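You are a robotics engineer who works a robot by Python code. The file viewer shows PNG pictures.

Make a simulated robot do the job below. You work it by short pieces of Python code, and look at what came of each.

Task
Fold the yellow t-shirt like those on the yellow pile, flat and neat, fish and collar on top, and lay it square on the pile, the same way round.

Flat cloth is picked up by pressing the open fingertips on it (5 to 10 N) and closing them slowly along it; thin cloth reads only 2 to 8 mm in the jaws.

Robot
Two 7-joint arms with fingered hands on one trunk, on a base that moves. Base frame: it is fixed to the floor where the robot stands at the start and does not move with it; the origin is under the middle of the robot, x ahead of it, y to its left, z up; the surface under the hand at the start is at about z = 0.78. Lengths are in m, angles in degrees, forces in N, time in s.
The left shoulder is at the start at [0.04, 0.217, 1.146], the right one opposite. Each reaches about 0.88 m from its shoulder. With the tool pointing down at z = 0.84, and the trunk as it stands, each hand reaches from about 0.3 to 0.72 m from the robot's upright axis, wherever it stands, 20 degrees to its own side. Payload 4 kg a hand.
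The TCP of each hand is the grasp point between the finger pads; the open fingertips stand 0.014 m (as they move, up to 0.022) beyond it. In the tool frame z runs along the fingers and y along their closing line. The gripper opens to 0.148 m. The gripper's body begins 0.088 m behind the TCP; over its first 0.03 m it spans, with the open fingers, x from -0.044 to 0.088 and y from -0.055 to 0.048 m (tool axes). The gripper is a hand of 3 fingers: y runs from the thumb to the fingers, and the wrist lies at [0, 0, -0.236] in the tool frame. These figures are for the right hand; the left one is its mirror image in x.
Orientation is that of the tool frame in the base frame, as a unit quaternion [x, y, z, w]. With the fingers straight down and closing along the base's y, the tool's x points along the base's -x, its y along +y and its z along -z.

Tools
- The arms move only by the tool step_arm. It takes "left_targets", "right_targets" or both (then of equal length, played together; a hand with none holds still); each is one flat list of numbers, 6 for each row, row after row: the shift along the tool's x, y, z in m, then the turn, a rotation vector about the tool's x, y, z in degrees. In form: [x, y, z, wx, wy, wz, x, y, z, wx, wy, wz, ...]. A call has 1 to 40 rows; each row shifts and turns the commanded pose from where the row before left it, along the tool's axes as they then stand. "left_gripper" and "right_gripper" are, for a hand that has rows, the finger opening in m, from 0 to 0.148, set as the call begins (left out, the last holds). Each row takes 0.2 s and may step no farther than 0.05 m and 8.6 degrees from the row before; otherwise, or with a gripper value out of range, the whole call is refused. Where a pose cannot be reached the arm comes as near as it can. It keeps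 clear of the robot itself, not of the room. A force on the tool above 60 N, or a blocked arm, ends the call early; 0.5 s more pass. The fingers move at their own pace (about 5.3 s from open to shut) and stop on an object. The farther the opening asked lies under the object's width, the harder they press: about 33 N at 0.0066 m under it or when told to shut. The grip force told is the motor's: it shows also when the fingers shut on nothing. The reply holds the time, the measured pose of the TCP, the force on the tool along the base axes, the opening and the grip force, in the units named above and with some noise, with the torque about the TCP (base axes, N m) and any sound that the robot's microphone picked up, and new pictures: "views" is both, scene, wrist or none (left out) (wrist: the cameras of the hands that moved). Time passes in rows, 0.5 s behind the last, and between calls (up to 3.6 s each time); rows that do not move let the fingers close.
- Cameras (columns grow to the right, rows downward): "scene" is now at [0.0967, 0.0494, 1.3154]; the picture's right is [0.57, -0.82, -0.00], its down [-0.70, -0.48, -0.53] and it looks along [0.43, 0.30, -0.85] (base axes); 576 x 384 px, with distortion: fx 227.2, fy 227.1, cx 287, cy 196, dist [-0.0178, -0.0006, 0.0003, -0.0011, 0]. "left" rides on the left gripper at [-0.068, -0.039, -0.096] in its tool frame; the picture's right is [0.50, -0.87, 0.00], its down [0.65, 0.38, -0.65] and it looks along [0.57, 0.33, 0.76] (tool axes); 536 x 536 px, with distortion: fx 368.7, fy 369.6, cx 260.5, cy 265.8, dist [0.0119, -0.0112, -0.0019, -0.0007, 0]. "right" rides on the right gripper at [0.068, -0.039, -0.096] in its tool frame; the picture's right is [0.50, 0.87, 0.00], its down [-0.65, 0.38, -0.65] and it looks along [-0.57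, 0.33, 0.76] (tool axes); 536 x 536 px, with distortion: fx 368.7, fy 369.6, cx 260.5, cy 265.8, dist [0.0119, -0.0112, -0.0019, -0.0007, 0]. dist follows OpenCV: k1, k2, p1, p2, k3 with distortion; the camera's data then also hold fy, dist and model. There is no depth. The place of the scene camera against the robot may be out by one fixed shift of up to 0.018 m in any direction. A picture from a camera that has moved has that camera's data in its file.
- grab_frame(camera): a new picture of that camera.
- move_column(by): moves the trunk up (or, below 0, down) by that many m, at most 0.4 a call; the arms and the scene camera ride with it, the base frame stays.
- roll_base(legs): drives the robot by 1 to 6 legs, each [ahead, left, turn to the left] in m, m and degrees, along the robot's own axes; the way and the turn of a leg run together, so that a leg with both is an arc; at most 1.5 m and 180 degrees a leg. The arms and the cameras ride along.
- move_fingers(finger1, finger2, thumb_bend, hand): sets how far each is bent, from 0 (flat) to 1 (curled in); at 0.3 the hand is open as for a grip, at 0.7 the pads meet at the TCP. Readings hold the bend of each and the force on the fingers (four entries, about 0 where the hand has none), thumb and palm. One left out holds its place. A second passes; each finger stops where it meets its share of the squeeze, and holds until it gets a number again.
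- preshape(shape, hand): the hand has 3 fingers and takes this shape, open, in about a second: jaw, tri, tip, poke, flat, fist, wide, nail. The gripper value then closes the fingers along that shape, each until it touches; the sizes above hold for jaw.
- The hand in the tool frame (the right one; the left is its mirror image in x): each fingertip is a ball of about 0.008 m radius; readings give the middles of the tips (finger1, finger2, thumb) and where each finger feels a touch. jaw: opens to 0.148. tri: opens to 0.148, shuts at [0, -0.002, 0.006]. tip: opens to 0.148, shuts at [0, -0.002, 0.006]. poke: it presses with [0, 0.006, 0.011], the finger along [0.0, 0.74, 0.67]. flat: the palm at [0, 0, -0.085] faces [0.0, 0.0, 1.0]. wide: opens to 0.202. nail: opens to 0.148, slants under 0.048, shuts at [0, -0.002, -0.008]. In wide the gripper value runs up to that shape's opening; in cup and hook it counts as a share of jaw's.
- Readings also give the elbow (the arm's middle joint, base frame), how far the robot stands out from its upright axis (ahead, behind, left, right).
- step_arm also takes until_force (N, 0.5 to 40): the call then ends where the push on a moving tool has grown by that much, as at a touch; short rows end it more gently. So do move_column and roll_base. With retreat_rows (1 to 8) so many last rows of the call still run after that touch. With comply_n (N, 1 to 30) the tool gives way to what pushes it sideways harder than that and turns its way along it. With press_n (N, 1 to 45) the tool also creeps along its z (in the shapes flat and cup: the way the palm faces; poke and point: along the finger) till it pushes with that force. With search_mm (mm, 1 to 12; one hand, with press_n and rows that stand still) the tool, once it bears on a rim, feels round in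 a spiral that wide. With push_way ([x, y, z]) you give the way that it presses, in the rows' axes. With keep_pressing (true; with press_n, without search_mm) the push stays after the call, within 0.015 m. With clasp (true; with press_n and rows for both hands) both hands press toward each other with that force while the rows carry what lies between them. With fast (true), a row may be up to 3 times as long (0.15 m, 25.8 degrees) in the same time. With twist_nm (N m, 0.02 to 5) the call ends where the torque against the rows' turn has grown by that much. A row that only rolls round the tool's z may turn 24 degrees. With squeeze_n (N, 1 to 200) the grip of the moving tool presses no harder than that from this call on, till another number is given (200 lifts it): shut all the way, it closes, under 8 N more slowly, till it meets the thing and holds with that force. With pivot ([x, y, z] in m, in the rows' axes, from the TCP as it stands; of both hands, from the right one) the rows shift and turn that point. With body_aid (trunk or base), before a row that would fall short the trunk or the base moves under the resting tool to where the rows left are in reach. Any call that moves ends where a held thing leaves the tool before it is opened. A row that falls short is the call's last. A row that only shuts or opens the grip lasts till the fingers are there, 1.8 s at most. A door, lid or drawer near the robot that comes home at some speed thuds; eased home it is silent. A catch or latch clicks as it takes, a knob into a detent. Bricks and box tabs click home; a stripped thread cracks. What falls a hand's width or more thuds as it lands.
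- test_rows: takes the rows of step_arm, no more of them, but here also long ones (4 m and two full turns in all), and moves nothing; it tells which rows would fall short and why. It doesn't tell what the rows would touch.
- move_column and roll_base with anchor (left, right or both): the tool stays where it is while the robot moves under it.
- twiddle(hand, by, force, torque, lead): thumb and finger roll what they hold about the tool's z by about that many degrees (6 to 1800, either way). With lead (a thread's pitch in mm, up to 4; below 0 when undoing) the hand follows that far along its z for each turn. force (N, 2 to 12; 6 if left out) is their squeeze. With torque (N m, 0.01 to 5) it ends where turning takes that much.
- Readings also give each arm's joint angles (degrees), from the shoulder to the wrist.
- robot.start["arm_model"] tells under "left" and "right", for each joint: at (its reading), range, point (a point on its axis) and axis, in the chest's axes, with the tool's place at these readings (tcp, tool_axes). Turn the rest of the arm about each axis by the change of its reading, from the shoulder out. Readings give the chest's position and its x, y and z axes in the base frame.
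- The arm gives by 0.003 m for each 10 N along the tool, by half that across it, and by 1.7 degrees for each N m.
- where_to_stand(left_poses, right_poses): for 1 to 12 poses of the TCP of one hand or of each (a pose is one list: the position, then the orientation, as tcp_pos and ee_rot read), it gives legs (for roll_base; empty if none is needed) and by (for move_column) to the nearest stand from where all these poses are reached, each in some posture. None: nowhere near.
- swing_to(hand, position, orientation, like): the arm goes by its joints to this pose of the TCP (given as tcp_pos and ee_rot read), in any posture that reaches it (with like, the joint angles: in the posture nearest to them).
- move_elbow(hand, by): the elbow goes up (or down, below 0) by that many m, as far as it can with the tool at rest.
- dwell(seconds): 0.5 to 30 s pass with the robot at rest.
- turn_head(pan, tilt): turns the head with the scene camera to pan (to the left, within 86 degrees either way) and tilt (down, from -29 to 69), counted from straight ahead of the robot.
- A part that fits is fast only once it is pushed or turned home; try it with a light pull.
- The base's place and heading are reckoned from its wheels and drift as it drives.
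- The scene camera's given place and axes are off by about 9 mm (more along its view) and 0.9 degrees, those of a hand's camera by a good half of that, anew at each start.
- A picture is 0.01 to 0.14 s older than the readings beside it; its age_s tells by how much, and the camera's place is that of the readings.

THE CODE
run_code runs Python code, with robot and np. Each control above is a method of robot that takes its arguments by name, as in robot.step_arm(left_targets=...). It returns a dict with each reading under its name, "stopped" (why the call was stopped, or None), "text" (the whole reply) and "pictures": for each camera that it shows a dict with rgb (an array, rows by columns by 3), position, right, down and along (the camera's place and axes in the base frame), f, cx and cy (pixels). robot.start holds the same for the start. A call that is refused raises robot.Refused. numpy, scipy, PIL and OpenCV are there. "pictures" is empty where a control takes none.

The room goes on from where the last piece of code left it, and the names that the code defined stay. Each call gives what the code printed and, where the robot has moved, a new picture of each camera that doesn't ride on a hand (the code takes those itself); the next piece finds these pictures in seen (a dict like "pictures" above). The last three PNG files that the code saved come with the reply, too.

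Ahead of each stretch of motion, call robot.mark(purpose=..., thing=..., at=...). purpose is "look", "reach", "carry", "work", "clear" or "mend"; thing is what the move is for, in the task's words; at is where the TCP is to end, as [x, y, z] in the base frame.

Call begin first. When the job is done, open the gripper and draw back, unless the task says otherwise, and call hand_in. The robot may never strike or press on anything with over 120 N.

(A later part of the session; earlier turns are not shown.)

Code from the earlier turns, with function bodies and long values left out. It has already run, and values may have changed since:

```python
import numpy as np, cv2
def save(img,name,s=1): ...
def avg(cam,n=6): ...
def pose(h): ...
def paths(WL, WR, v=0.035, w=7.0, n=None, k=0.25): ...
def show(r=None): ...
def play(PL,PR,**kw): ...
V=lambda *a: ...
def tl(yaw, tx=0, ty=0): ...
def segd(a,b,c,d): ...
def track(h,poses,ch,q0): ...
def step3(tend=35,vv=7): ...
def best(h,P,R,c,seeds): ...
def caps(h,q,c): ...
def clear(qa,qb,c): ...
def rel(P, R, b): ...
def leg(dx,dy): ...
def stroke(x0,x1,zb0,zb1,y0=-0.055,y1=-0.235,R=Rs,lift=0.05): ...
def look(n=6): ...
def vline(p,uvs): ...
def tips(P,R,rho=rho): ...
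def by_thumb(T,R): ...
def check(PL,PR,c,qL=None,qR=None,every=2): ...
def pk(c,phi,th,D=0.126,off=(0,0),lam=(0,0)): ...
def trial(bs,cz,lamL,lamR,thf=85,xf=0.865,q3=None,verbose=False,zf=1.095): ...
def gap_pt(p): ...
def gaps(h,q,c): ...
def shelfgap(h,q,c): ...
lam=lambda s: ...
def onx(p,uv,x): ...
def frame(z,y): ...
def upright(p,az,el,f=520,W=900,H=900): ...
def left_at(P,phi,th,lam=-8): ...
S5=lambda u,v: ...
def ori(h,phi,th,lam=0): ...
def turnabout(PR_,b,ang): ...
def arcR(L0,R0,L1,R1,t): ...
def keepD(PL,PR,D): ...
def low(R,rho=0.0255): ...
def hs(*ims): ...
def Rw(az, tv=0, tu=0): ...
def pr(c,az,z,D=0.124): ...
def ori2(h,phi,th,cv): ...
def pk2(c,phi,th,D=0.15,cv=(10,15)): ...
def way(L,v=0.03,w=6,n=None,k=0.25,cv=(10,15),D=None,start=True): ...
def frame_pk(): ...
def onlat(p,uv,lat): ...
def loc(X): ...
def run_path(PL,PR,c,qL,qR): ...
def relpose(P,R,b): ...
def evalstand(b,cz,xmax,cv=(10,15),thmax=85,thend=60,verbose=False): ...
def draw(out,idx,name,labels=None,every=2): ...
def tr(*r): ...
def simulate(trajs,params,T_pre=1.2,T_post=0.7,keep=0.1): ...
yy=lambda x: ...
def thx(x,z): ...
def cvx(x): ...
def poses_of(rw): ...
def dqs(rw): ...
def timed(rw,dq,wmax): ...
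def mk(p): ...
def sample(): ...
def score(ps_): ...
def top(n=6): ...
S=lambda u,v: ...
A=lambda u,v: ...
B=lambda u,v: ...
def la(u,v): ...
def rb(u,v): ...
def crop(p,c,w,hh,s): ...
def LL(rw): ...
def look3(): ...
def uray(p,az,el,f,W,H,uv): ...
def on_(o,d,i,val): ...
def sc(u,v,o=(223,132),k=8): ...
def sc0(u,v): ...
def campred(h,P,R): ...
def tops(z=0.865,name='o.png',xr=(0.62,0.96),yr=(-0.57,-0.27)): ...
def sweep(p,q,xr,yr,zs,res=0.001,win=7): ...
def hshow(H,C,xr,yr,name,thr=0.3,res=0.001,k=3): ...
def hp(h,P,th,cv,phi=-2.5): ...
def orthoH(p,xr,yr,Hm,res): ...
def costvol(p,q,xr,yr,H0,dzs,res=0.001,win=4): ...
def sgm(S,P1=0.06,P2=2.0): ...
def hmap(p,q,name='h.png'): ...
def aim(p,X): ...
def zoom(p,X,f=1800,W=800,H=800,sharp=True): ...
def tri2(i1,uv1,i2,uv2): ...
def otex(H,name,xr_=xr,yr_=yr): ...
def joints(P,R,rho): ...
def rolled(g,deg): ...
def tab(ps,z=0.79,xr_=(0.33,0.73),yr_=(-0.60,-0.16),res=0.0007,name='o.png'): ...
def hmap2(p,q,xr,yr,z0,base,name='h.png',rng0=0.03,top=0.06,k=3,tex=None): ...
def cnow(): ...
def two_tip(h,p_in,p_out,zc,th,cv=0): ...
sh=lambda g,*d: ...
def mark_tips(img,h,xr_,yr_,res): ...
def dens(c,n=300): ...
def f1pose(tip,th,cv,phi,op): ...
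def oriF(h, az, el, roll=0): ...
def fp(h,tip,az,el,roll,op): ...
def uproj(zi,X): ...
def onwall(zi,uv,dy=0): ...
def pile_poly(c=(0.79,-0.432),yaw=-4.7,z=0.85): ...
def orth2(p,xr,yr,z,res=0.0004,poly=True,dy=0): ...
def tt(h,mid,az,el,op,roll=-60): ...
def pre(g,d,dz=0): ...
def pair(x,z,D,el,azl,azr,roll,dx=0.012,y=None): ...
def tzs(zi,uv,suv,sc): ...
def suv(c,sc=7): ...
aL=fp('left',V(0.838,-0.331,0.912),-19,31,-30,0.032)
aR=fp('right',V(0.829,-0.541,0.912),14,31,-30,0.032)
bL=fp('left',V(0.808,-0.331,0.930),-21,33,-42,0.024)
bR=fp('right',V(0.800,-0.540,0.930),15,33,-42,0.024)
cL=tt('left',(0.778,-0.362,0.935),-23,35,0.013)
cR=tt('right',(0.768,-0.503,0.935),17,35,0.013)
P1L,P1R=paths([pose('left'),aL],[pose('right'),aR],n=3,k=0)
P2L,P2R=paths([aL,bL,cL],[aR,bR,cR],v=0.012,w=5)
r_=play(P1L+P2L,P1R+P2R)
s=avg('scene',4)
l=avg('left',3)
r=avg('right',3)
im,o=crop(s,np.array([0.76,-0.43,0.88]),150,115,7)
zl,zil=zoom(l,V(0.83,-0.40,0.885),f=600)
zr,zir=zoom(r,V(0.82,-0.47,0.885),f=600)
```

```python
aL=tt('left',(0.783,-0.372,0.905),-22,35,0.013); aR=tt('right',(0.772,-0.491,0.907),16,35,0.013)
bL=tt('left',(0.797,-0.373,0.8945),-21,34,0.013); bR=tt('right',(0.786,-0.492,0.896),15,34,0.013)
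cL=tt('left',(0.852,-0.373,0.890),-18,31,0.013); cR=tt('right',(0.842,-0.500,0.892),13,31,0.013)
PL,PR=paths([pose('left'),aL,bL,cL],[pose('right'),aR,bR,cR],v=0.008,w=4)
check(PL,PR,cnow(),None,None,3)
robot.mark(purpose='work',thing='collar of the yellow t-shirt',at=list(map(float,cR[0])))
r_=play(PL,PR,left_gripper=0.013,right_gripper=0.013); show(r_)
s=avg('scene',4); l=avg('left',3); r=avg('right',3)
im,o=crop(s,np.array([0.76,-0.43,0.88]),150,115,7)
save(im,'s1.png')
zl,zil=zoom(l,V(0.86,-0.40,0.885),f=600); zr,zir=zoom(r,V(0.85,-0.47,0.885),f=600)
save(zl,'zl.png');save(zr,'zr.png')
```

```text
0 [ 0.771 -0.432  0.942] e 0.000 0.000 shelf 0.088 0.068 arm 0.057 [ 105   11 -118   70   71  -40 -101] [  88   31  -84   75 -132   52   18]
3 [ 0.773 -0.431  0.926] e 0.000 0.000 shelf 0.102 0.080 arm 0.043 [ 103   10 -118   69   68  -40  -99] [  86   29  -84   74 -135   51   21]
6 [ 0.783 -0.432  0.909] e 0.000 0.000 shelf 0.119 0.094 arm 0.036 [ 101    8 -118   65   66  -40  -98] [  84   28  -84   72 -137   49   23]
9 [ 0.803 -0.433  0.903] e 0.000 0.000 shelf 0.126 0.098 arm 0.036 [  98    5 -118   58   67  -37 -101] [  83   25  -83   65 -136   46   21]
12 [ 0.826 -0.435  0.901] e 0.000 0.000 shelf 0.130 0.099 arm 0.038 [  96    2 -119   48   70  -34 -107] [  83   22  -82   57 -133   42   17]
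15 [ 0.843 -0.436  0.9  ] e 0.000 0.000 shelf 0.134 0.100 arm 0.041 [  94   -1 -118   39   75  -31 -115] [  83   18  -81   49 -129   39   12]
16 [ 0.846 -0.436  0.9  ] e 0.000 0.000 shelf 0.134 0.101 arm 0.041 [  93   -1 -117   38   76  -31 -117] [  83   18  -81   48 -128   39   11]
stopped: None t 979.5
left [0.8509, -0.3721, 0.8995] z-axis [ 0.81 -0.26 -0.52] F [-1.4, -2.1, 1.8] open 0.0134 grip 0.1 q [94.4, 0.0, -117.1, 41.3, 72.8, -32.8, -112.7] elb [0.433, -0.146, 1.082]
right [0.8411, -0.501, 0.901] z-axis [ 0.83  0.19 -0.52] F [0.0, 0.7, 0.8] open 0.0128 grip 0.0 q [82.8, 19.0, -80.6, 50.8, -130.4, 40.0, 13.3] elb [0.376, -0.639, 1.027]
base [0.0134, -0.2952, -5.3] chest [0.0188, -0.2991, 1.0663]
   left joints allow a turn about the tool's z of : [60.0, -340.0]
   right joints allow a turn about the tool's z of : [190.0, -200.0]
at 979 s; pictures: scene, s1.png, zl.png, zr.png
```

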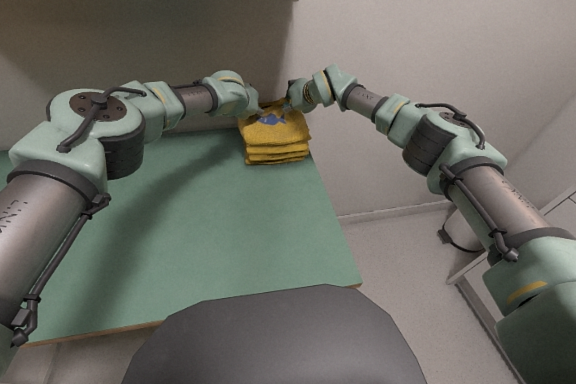

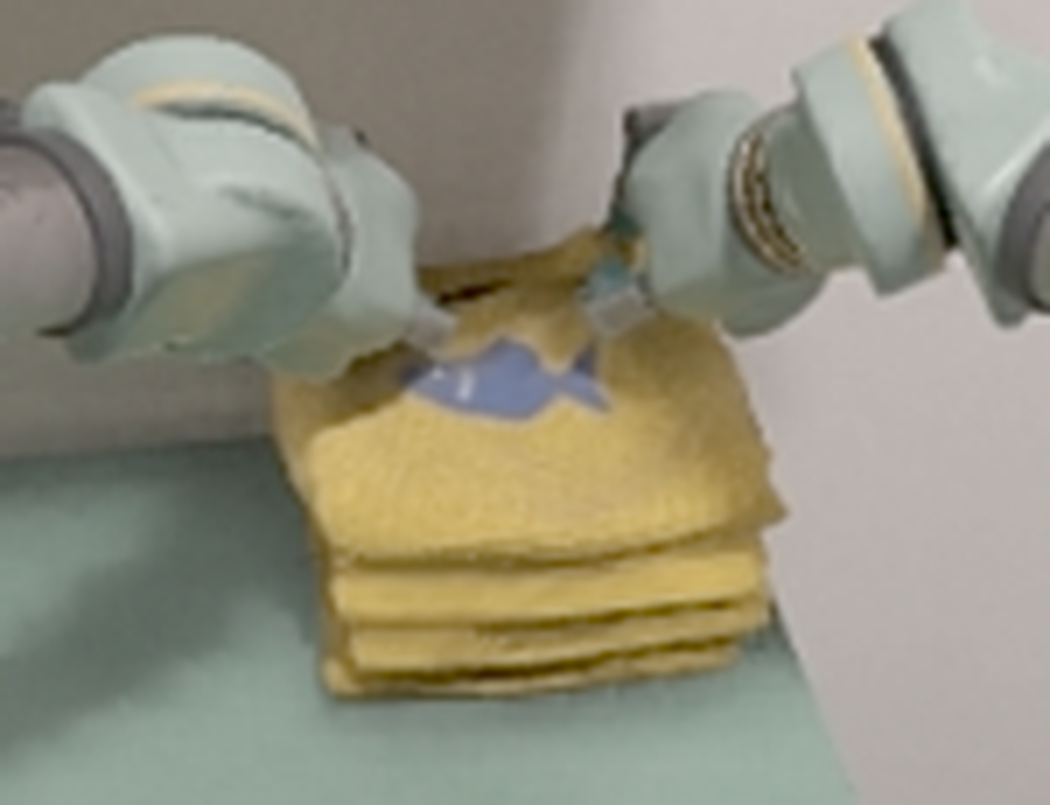

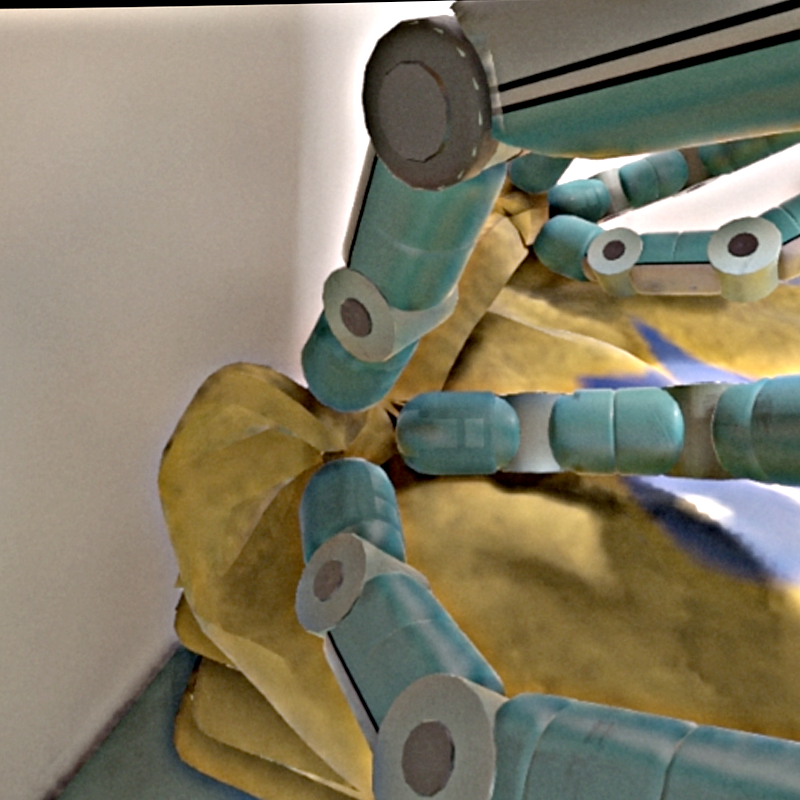

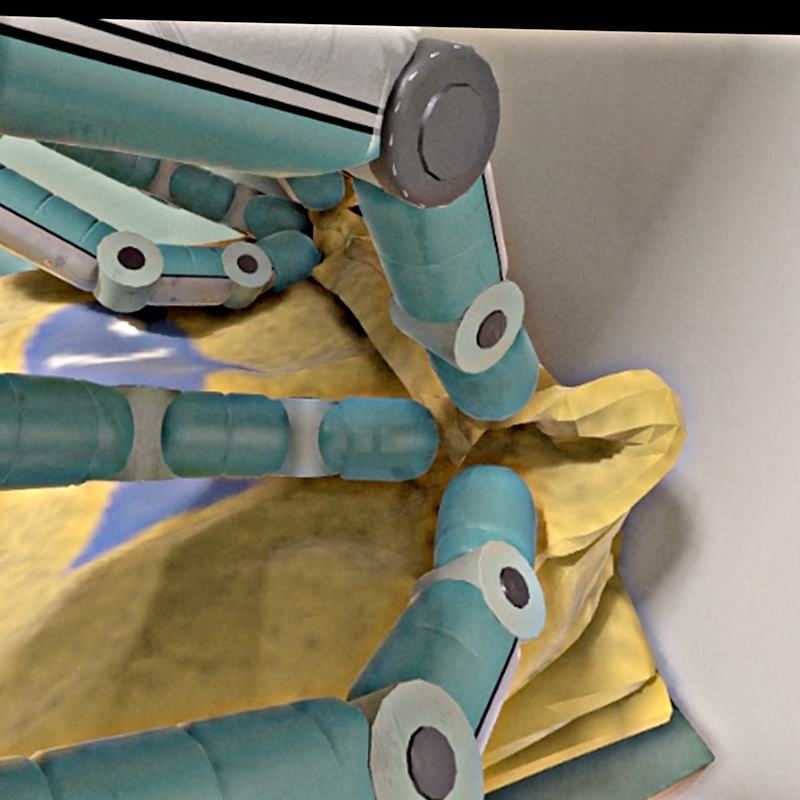

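```python
def curve(zi1,c1,zi2,c2,n=30):
    c1=np.array(c1,float);c2=np.array(c2,float)
    t=np.linspace(0,len(c2)-1,200);C2=np.c_[np.interp(t,range(len(c2)),c2[:,0]),np.interp(t,range(len(c2)),c2[:,1])]
    for p in c1:
        res=[tri2(zi1,p,zi2,q) for q in C2];i=int(np.argmin([a[1] for a in res]));print(p,C2[i].round(),res[i])
curve(zil,[(447,385),(465,340),(495,300),(530,255)],zir,[(318,275),(345,305),(375,345),(405,390),(440,425)])
print('eye',tri2(zil,(700,505),zir,(128,330)))
for z in(0.88,0.895,0.91):
    o_,d=uray(*zil,(160,470));print('L apex',(o_+d*(z-o_[2])/d[2]).round(3),end=' ')
    o_,d=uray(*zir,(685,425));print('R apex',(o_+d*(z-o_[2])/d[2]).round(3))
for xe,el in((0.88,27),(0.885,25),(0.89,23),(0.895,21)):
    dL=tt('left',(xe,-0.372,0.893),-18,el,0.013); dR=tt('right',(xe-0.004,-0.505,0.895),8,el+2,0.013)
    P=paths([pose('left'),dL],[pose('right'),dR],n=4);check(*P,cnow(),None,None,5)
save(zoom(l,V(0.875,-0.38,0.89),f=1200)[0],'zl.png');save(zoom(r,V(0.87,-0.49,0.89),f=1200)[0],'zr.png')
```

```text
[447. 385.] [318. 275.] (array([ 0.8504, -0.405 ,  0.8903]), 0.0029)
[465. 340.] [321. 279.] (array([ 0.8488, -0.4172,  0.896 ]), 0.0)
[495. 300.] [320. 277.] (array([ 0.8447, -0.4287,  0.9027]), 0.0)
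[530. 255.] [318. 275.] (array([ 0.8397, -0.4421,  0.9108]), 0.0002)
eye (array([ 0.7883, -0.3956,  0.8818]), 0.0035)
L apex [ 0.905 -0.359  0.88 ] R apex [ 0.915 -0.507  0.88 ]
L apex [ 0.891 -0.349  0.895] R apex [ 0.898 -0.518  0.895]
L apex [ 0.878 -0.339  0.91 ] R apex [ 0.881 -0.528  0.91 ]
0 [ 0.852 -0.437  0.901] e 0.000 0.000 shelf 0.136 0.101 arm 0.042 [  92   -2 -116   35   77  -30 -120] [  83   16  -80   45 -128   38   10]
3 [ 0.876 -0.438  0.903] e 0.001 0.000 shelf 0.146 0.104 arm 0.044 [  86  -10 -106   11   91  -25 -152] [  83    8  -77   28 -123   34    4]
0 [ 0.853 -0.437  0.901] e 0.000 0.000 shelf 0.137 0.102 arm 0.042 [  92   -2 -116   35   76  -30 -120] [  82   16  -80   45 -128   38   11]
3 [ 0.881 -0.438  0.903] e 0.002 0.000 shelf 0.153 0.112 arm 0.045 [  85  -10 -107   11   89  -22 -150] [  82    7  -76   26 -123   30    4]
0 [ 0.854 -0.437  0.901] e 0.000 0.000 shelf 0.138 0.104 arm 0.042 [  92   -2 -116   34   75  -30 -119] [  82   16  -80   45 -128   37   11]
3 [ 0.886 -0.438  0.903] e 0.004 0.000 shelf 0.161 0.119 arm 0.046 [  85  -10 -109   11   86  -19 -148] [  82    6  -75   24 -121   27    2]
0 [ 0.855 -0.437  0.901] e 0.000 0.000 shelf 0.140 0.105 arm 0.043 [  92   -2 -116   34   74  -29 -119] [  82   16  -80   45 -129   37   11]
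3 [ 0.89  -0.438  0.903] e 0.006 0.000 shelf 0.169 0.127 arm 0.047 [  84  -10 -112   11   83  -16 -143] [  81    4  -73   19 -117   23   -3]
at 979 s; pictures: zl.png, zr.png
```

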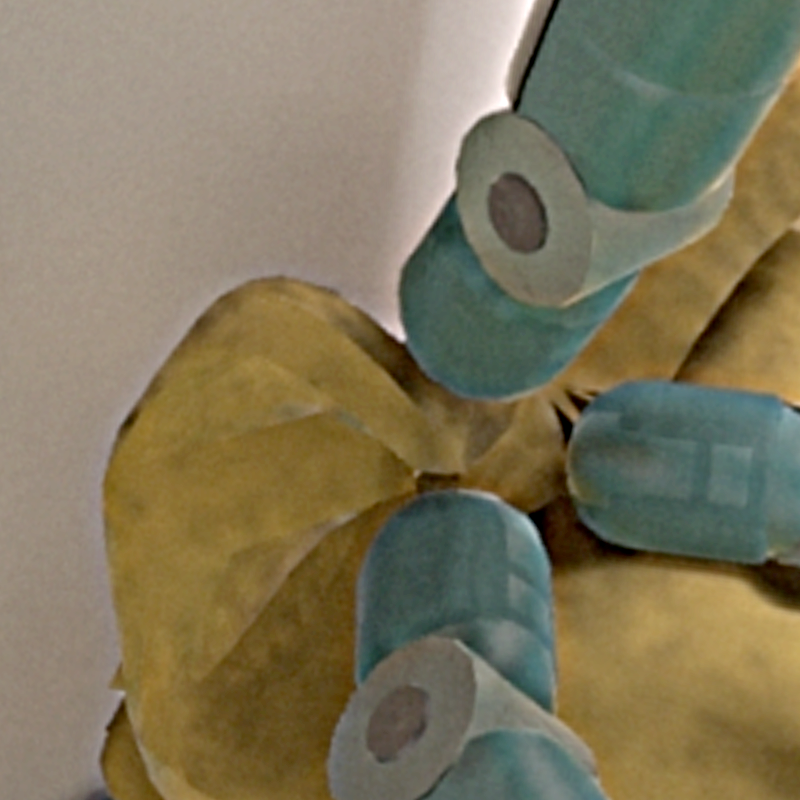

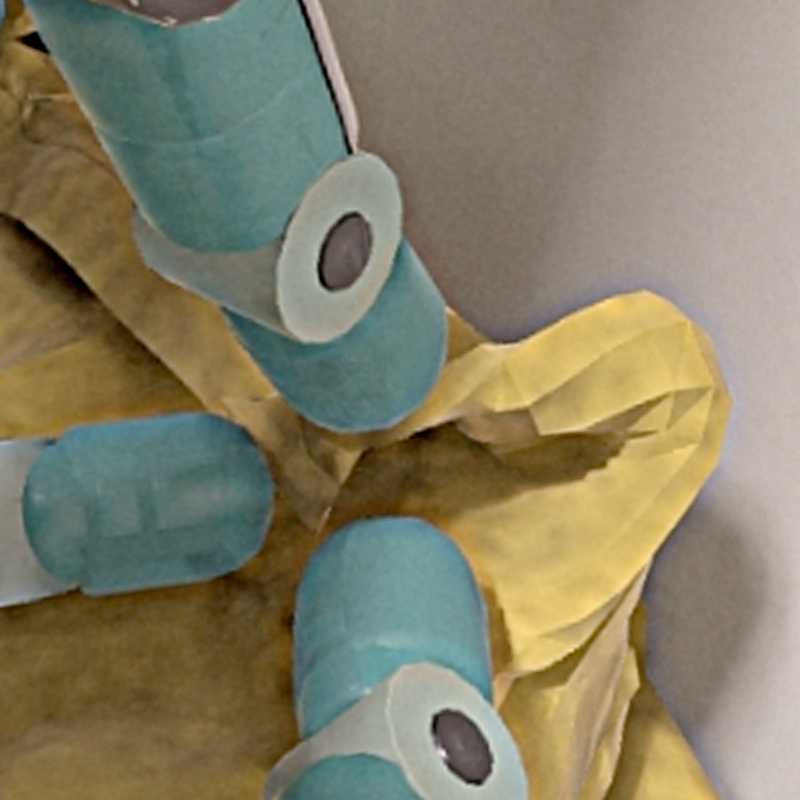

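```python
dL=tt('left',(0.881,-0.368,0.898),-19,24,0.013); dR=tt('right',(0.881,-0.506,0.901),8,27,0.013)
PL,PR=paths([pose('left'),dL],[pose('right'),dR],v=0.007,w=3);check(PL,PR,cnow(),None,None,2)
robot.mark(purpose='work',thing='collar of the yellow t-shirt',at=list(map(float,dR[0])))
r_=play(PL,PR); show(r_)
s=avg('scene',4); l=avg('left',3); r=avg('right',3)
im,o=crop(s,np.array([0.76,-0.43,0.88]),150,115,7)
save(im,'s1.png')
zl,zil=zoom(l,V(0.88,-0.39,0.885),f=600); zr,zir=zoom(r,V(0.88,-0.48,0.885),f=600)
save(zl,'zl.png');save(zr,'zr.png')
```

```text
0 [ 0.849 -0.437  0.901] e 0.000 0.000 shelf 0.135 0.101 arm 0.042 [  93   -1 -116   37   75  -31 -118] [  83   17  -80   47 -128   39   11]
2 [ 0.86  -0.437  0.904] e 0.000 0.000 shelf 0.141 0.102 arm 0.045 [  92   -2 -117   34   74  -27 -119] [  83   14  -79   41 -128   36   10]
4 [ 0.871 -0.437  0.907] e 0.000 0.000 shelf 0.147 0.104 arm 0.048 [  90   -3 -117   29   73  -23 -122] [  83   11  -78   34 -126   33    8]
6 [ 0.879 -0.437  0.909] e 0.000 0.000 shelf 0.152 0.106 arm 0.050 [  89   -4 -116   25   74  -20 -127] [  83    8  -76   27 -123   31    4]
stopped: None t 982.5
left [0.8804, -0.3678, 0.9067] z-axis [ 0.86 -0.3  -0.41] F [-2.1, -2.2, 1.5] open 0.0134 grip 0.0 q [90.4, -2.7, -116.9, 29.5, 68.4, -21.4, -118.7] elb [0.43, -0.163, 1.056]
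right [0.8788, -0.507, 0.9102] z-axis [ 0.88  0.12 -0.45] F [0.5, -0.4, 0.8] open 0.0128 grip 0.1 q [83.0, 10.4, -78.0, 33.3, -128.6, 32.6, 11.3] elb [0.39, -0.587, 1.029]
base [0.0134, -0.2952, -5.3] chest [0.019, -0.2991, 1.0663]
   left joints allow a turn about the tool's z of : [60.0, -360.0]
   right joints allow a turn about the tool's z of : [180.0, -190.0]
at 983 s; pictures: scene, s1.png, zl.png, zr.png
```

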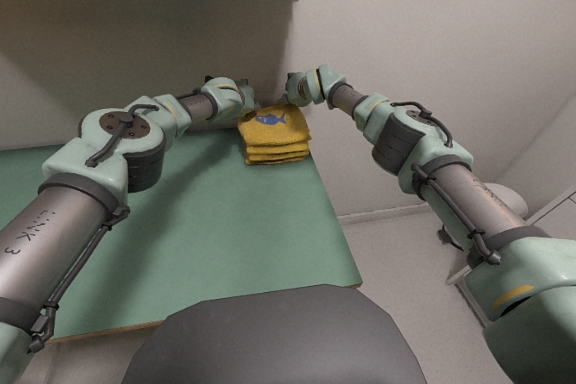

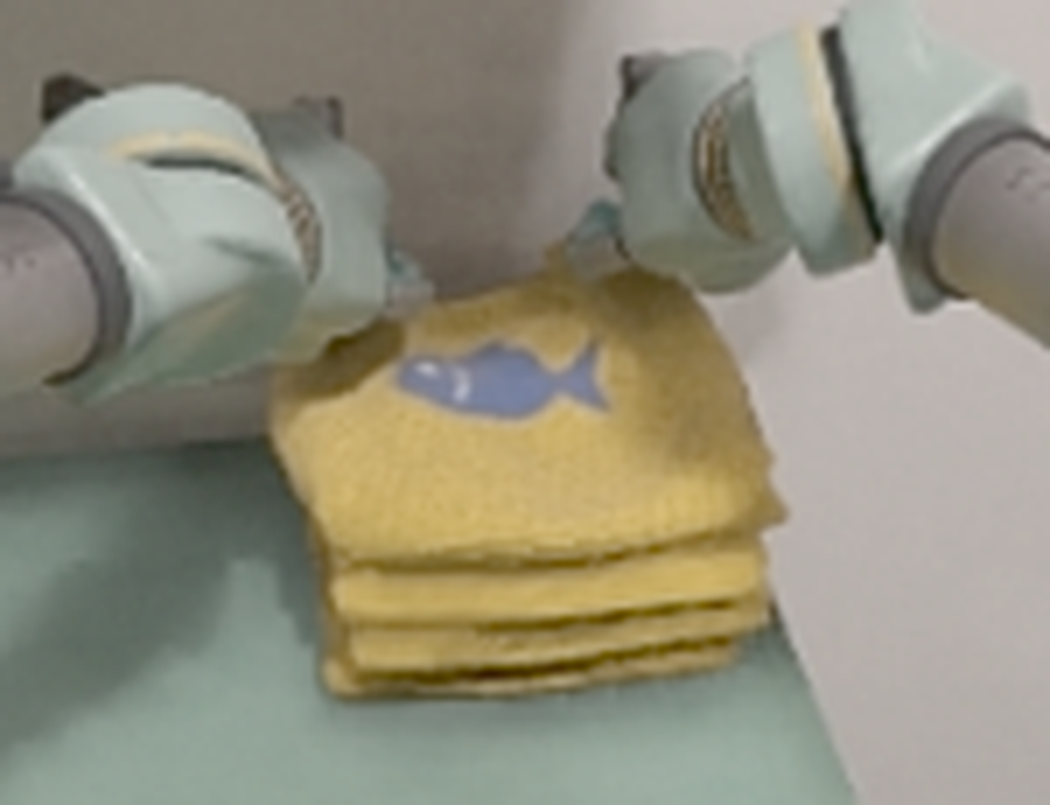

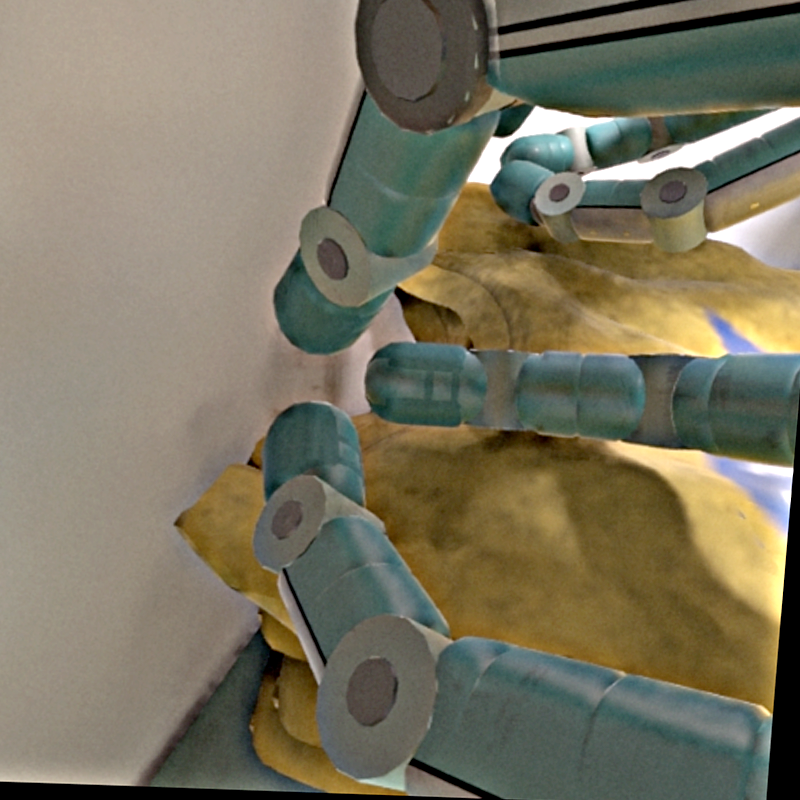

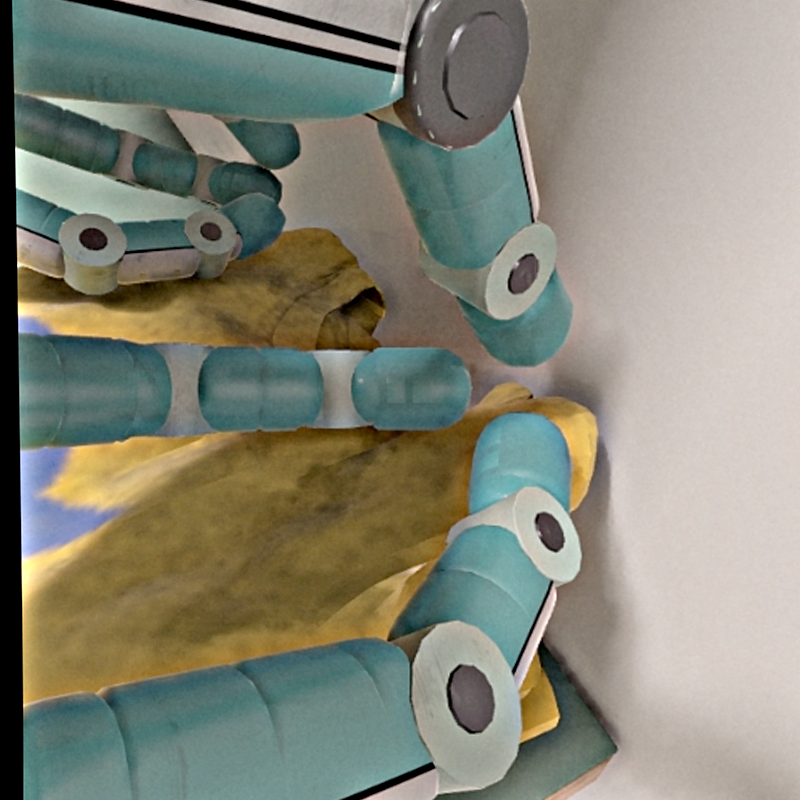

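```python
aL=tt('left',(0.866,-0.364,0.935),-20,27,0.013); aR=tt('right',(0.864,-0.510,0.937),10,29,0.013)
vL,vR=pk2((0.695,-0.425,1.02),-4.7,57,0.22,(10,14))
for h,g in(('left',vL),('right',vR)): print(g[0].round(3),g[1].apply([0,0,1]).round(2),np.degrees((g[1].inv()*pose(h)[1]).magnitude()))
PL,PR=paths([pose('left'),aL,vL],[pose('right'),aR,vR],v=0.02,w=6);check(PL,PR,cnow(),None,None,2)
```

```text
[ 0.704 -0.315  1.02 ] [ 0.81 -0.24 -0.54] 11.499652297470242
[ 0.686 -0.535  1.02 ] [ 0.83  0.17 -0.53] 9.18007215554577
0 [ 0.877 -0.437  0.915] e 0.000 0.000 shelf 0.144 0.098 arm 0.052 [  90   -4 -115   26   77  -21 -129] [  83    9  -77   29 -124   33    5]
2 [ 0.868 -0.437  0.939] e 0.000 0.000 shelf 0.113 0.071 arm 0.057 [  94    0 -116   35   76  -26 -124] [  86   13  -78   37 -125   38    7]
4 [ 0.848 -0.436  0.962] e 0.000 0.000 shelf 0.084 0.045 arm 0.067 [ 100    4 -117   48   72  -32 -111] [  88   18  -80   49 -130   43   14]
6 [ 0.822 -0.434  0.983] e 0.000 0.000 shelf 0.061 0.030 arm 0.078 [ 104    8 -116   59   69  -38 -101] [  90   24  -81   60 -134   49   21]
8 [ 0.79  -0.432  1.   ] e 0.000 0.000 shelf 0.049 0.030 arm 0.091 [ 109   12 -116   70   68  -45  -92] [  91   30  -82   72 -138   55   27]
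10 [ 0.753 -0.429  1.013] e 0.000 0.000 shelf 0.054 0.051 arm 0.107 [ 112   16 -116   81   68  -51  -83] [  93   35  -82   84 -140   60   33]
12 [ 0.716 -0.427  1.019] e 0.000 0.000 shelf 0.074 0.071 arm 0.122 [ 116   19 -116   91   69  -57  -76] [  94   40  -82   94 -143   65   37]
14 [ 0.695 -0.425  1.02 ] e 0.000 0.000 shelf 0.088 0.080 arm 0.131 [ 117   21 -116   96   69  -60  -71] [  94   43  -82   99 -144   67   40]
at 983 s; pictures: none, as the robot has not moved
```

```python
bL=tt('left',(0.785,-0.342,0.972),-19,29,0.013); bR=tt('right',(0.778,-0.522,0.972),11,29,0.013)
PL,PR=paths([pose('left'),aL,bL,vL],[pose('right'),aR,bR,vR],v=0.02,w=6);check(PL,PR,cnow(),None,None,3)
robot.mark(purpose='clear',thing='yellow t-shirt',at=list(map(float,vR[0])))
r_=play(PL,PR,left_gripper=0.10,right_gripper=0.10); show(r_)
s=avg('scene',6); l=avg('left',4); r=avg('right',4)
im,o=crop(s,np.array([0.76,-0.43,0.86]),130,100,8)
save(im,'s1.png')
zl,zil=zoom(l,V(0.80,-0.43,0.865),f=900,W=900,H=900); zr,zir=zoom(r,V(0.80,-0.44,0.865),f=900,W=900,H=900)
save(zl,'zl.png');save(zr,'zr.png')
```

```text
0 [ 0.878 -0.437  0.915] e 0.000 0.000 shelf 0.143 0.098 arm 0.052 [  90   -4 -115   25   78  -21 -130] [  84    9  -77   29 -124   33    5]
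3 [ 0.858 -0.437  0.95 ] e 0.000 0.000 shelf 0.098 0.058 arm 0.062 [  97    2 -116   42   74  -29 -118] [  87   16  -80   43 -127   40   10]
6 [ 0.806 -0.434  0.972] e 0.000 0.000 shelf 0.077 0.050 arm 0.083 [ 105   11 -117   66   62  -40  -95] [  88   27  -82   68 -139   49   25]
9 [ 0.754 -0.43   0.993] e 0.000 0.000 shelf 0.073 0.066 arm 0.105 [ 110   17 -116   82   63  -51  -83] [  91   36  -83   85 -144   57   33]
12 [ 0.71  -0.426  1.013] e 0.000 0.000 shelf 0.083 0.080 arm 0.124 [ 115   20 -115   93   67  -58  -74] [  93   41  -82   96 -144   65   38]
14 [ 0.695 -0.425  1.02 ] e 0.000 0.000 shelf 0.088 0.080 arm 0.131 [ 117   21 -115   96   69  -60  -72] [  94   43  -81   99 -144   67   39]
stopped: None t 987.0
left [0.7022, -0.3152, 1.0191] z-axis [ 0.81 -0.24 -0.53] F [-1.5, -1.9, 1.7] open 0.0983 grip 0.0 q [117.1, 21.3, -114.9, 97.7, 68.8, -61.9, -70.6] elb [0.398, -0.008, 1.214]
right [0.6858, -0.5342, 1.0191] z-axis [ 0.83  0.17 -0.53] F [-0.2, 0.4, 1.1] open 0.0983 grip 0.1 q [94.2, 43.4, -81.1, 100.6, -144.7, 68.0, 39.5] elb [0.295, -0.772, 1.092]
base [0.0134, -0.2952, -5.3] chest [0.0179, -0.299, 1.0653]
   left joints allow a turn about the tool's z of : [120.0, -260.0]
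   right joints allow a turn about the tool's z of : [160.0, -270.0]
at 987 s; pictures: scene, s1.png, zl.png, zr.png
```

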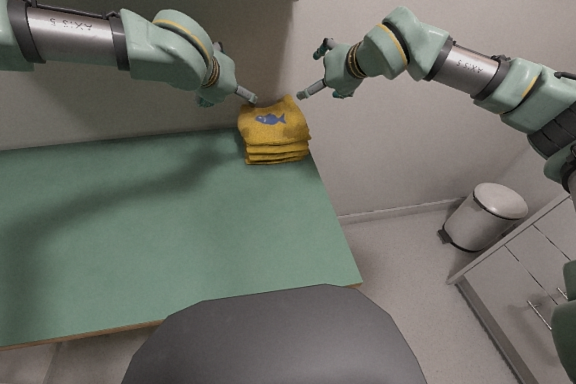

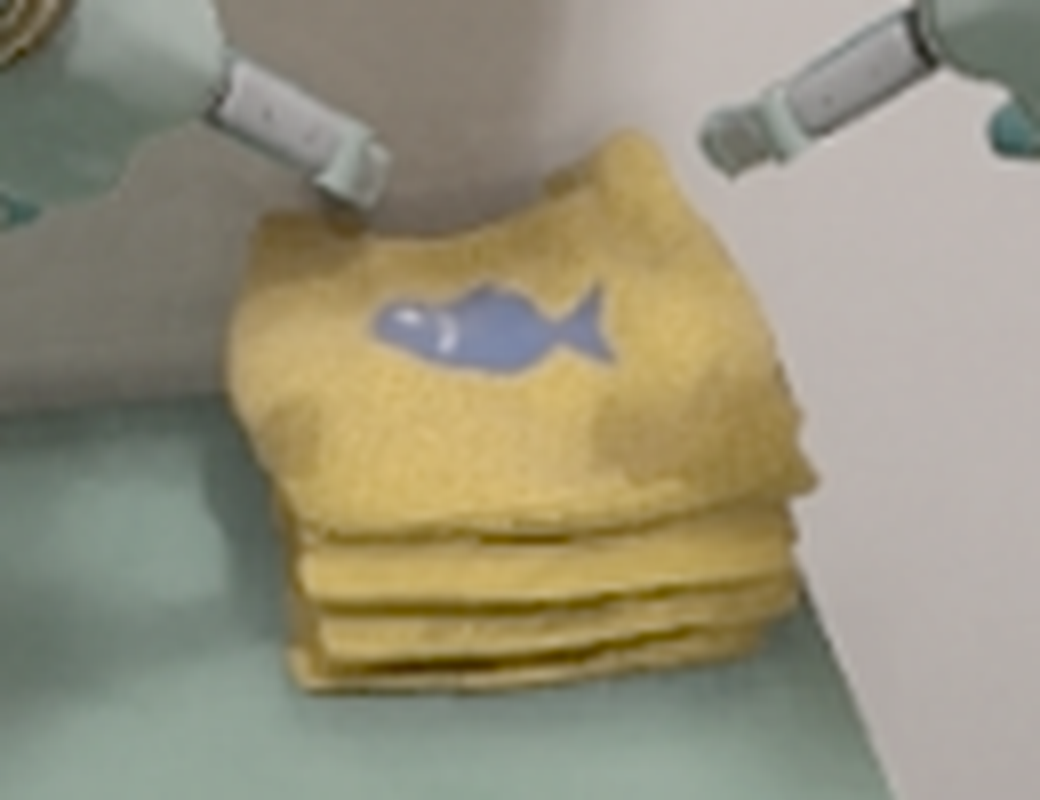

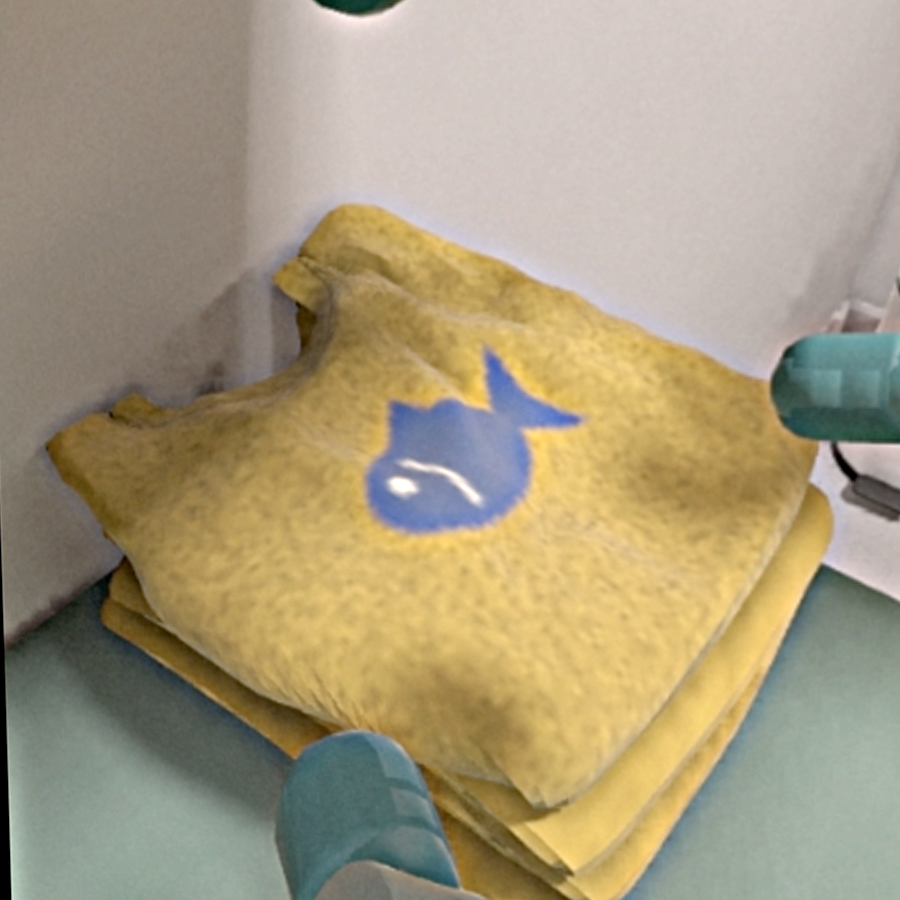

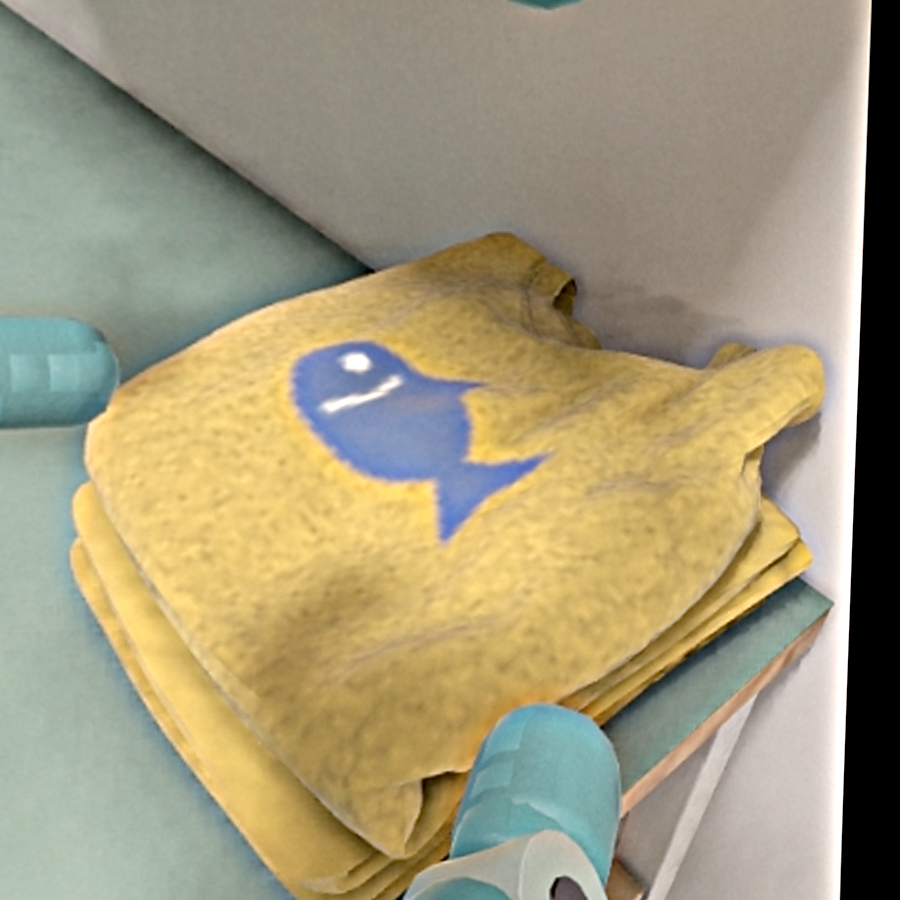

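```python
print('eye',tri2(zil,(401,486),zir,(355,362)))
print('fin',tri2(zil,(391,401),zir,(487,384)))
print('tail top',tri2(zil,(486,345),zir,(549,455)))
print('tail low',tri2(zil,(584,421),zir,(445,543)))
print('L shoulder corner',tri2(zil,(48,445),zir,(505,234)))
print('L neck',tri2(zil,(135,397),zir,(574,281)))
print('R neck',tri2(zil,(275,275),zir,(728,345)))
print('R shoulder',tri2(zil,(345,207),zir,(815,358)), tzs(zir,(805,350),(628,130),8), tzs(zil,(345,207),(628,130),8))
print('near L corner',tzs(zil,(535,806),(305,530),8))
print('near R corner',tzs(zir,(403,857),(815,490),8))
print('pile near L top',tzs(zil,(575,872),(312,598),8))
Hh,Cc=hmap2(l,r,(0.67,0.94),(-0.56,-0.31),0.875,0.84,name='h.png',k=4)
save(orth2(s,(0.64,0.96),(-0.58,-0.28),0.87,res=0.0004),'o.png')
```

```text
eye (array([ 0.7942, -0.3922,  0.8816]), 0.0009)
fin (array([ 0.8278, -0.4307,  0.8754]), 0.0004)
tail top (array([ 0.8139, -0.476 ,  0.8791]), 0.0008)
tail low (array([ 0.7669, -0.4727,  0.8656]), 0.0013)
L shoulder corner (array([ 0.9245, -0.3454,  0.8667]), 0.0001)
L neck (array([ 0.9285, -0.3884,  0.8582]), 0.0002)
R neck (array([ 0.9271, -0.4747,  0.87  ]), 0.0035)
R shoulder (array([ 0.9169, -0.5146,  0.8902]), 0.0022) (array([ 0.92 , -0.508,  0.889]), [array([0.2, 0.4]), array([-1.9, -0.3])]) (array([ 0.909, -0.505,  0.897]), [array([ 0.1, -0.2]), array([-0.8,  0.1])])
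near L corner (array([ 0.706, -0.335,  0.854]), [array([-0.,  0.]), array([0.3, 0. ])])
near R corner (array([ 0.697, -0.532,  0.845]), [array([0.9, 0.6]), array([-5.8,  0.4])])
pile near L top (array([ 0.69 , -0.333,  0.835]), [array([-0.1,  0. ]), array([0.4, 0.1])])
at 987 s; pictures: h.png, o.png
```

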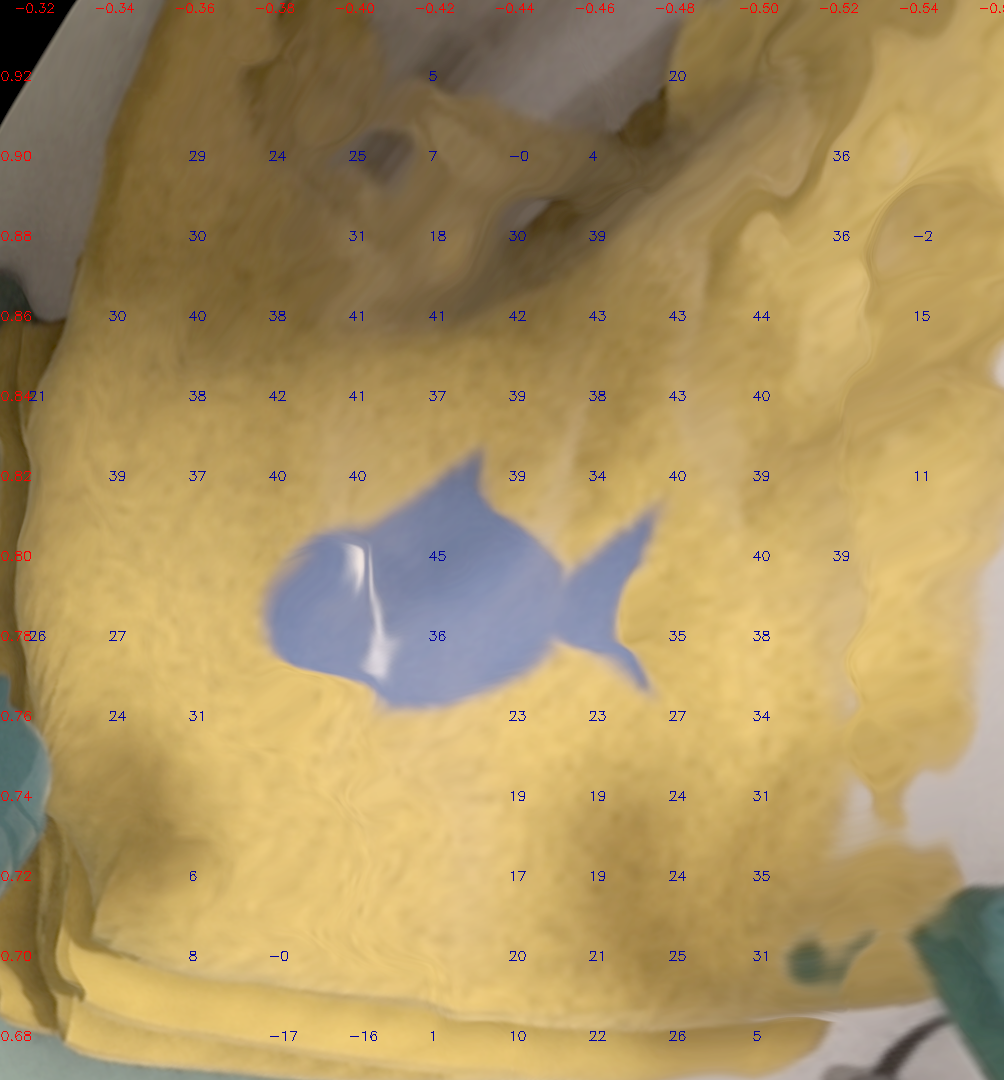

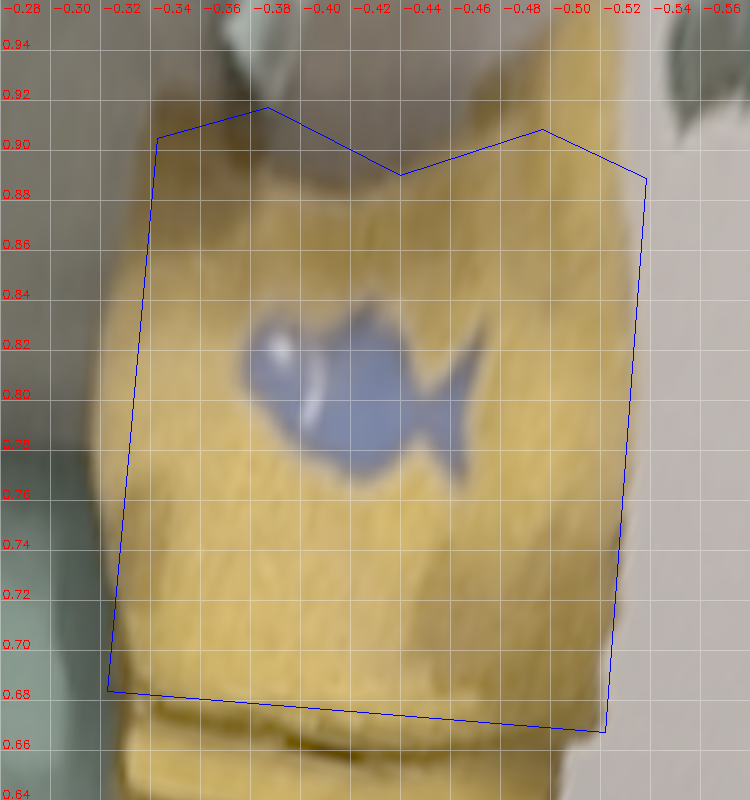

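```python
a,zia=zoom(r,V(0.895,-0.505,0.875),f=2400,W=900,H=800); b,zib=zoom(l,V(0.905,-0.49,0.88),f=2600,W=900,H=800); c,zic=zoom(l,V(0.90,-0.36,0.865),f=2400,W=900,H=800)
save(a,'a.png');save(b,'b.png');save(c,'c.png')
# wall foot from the table's far edge in both hand views
for uv in((0,2),(200,143),(372,270),(830,603)):
    o_,d=uray(*zir,uv);print('R',(o_+d*(0.7805-o_[2])/d[2]).round(3))
for uv in((5,648),(60,607),(110,572)):
    o_,d=uray(*zil,uv);print('L',(o_+d*(0.7805-o_[2])/d[2]).round(3))
```

```text
R [0.983 0.473 0.78 ]
R [0.957 0.023 0.78 ]
R [ 0.939 -0.216  0.78 ]
R [ 0.916 -0.556  0.78 ]
L [ 0.935 -0.3    0.78 ]
L [ 0.933 -0.327  0.78 ]
L [ 0.931 -0.352  0.78 ]
at 987 s; pictures: a.png, b.png, c.png
```

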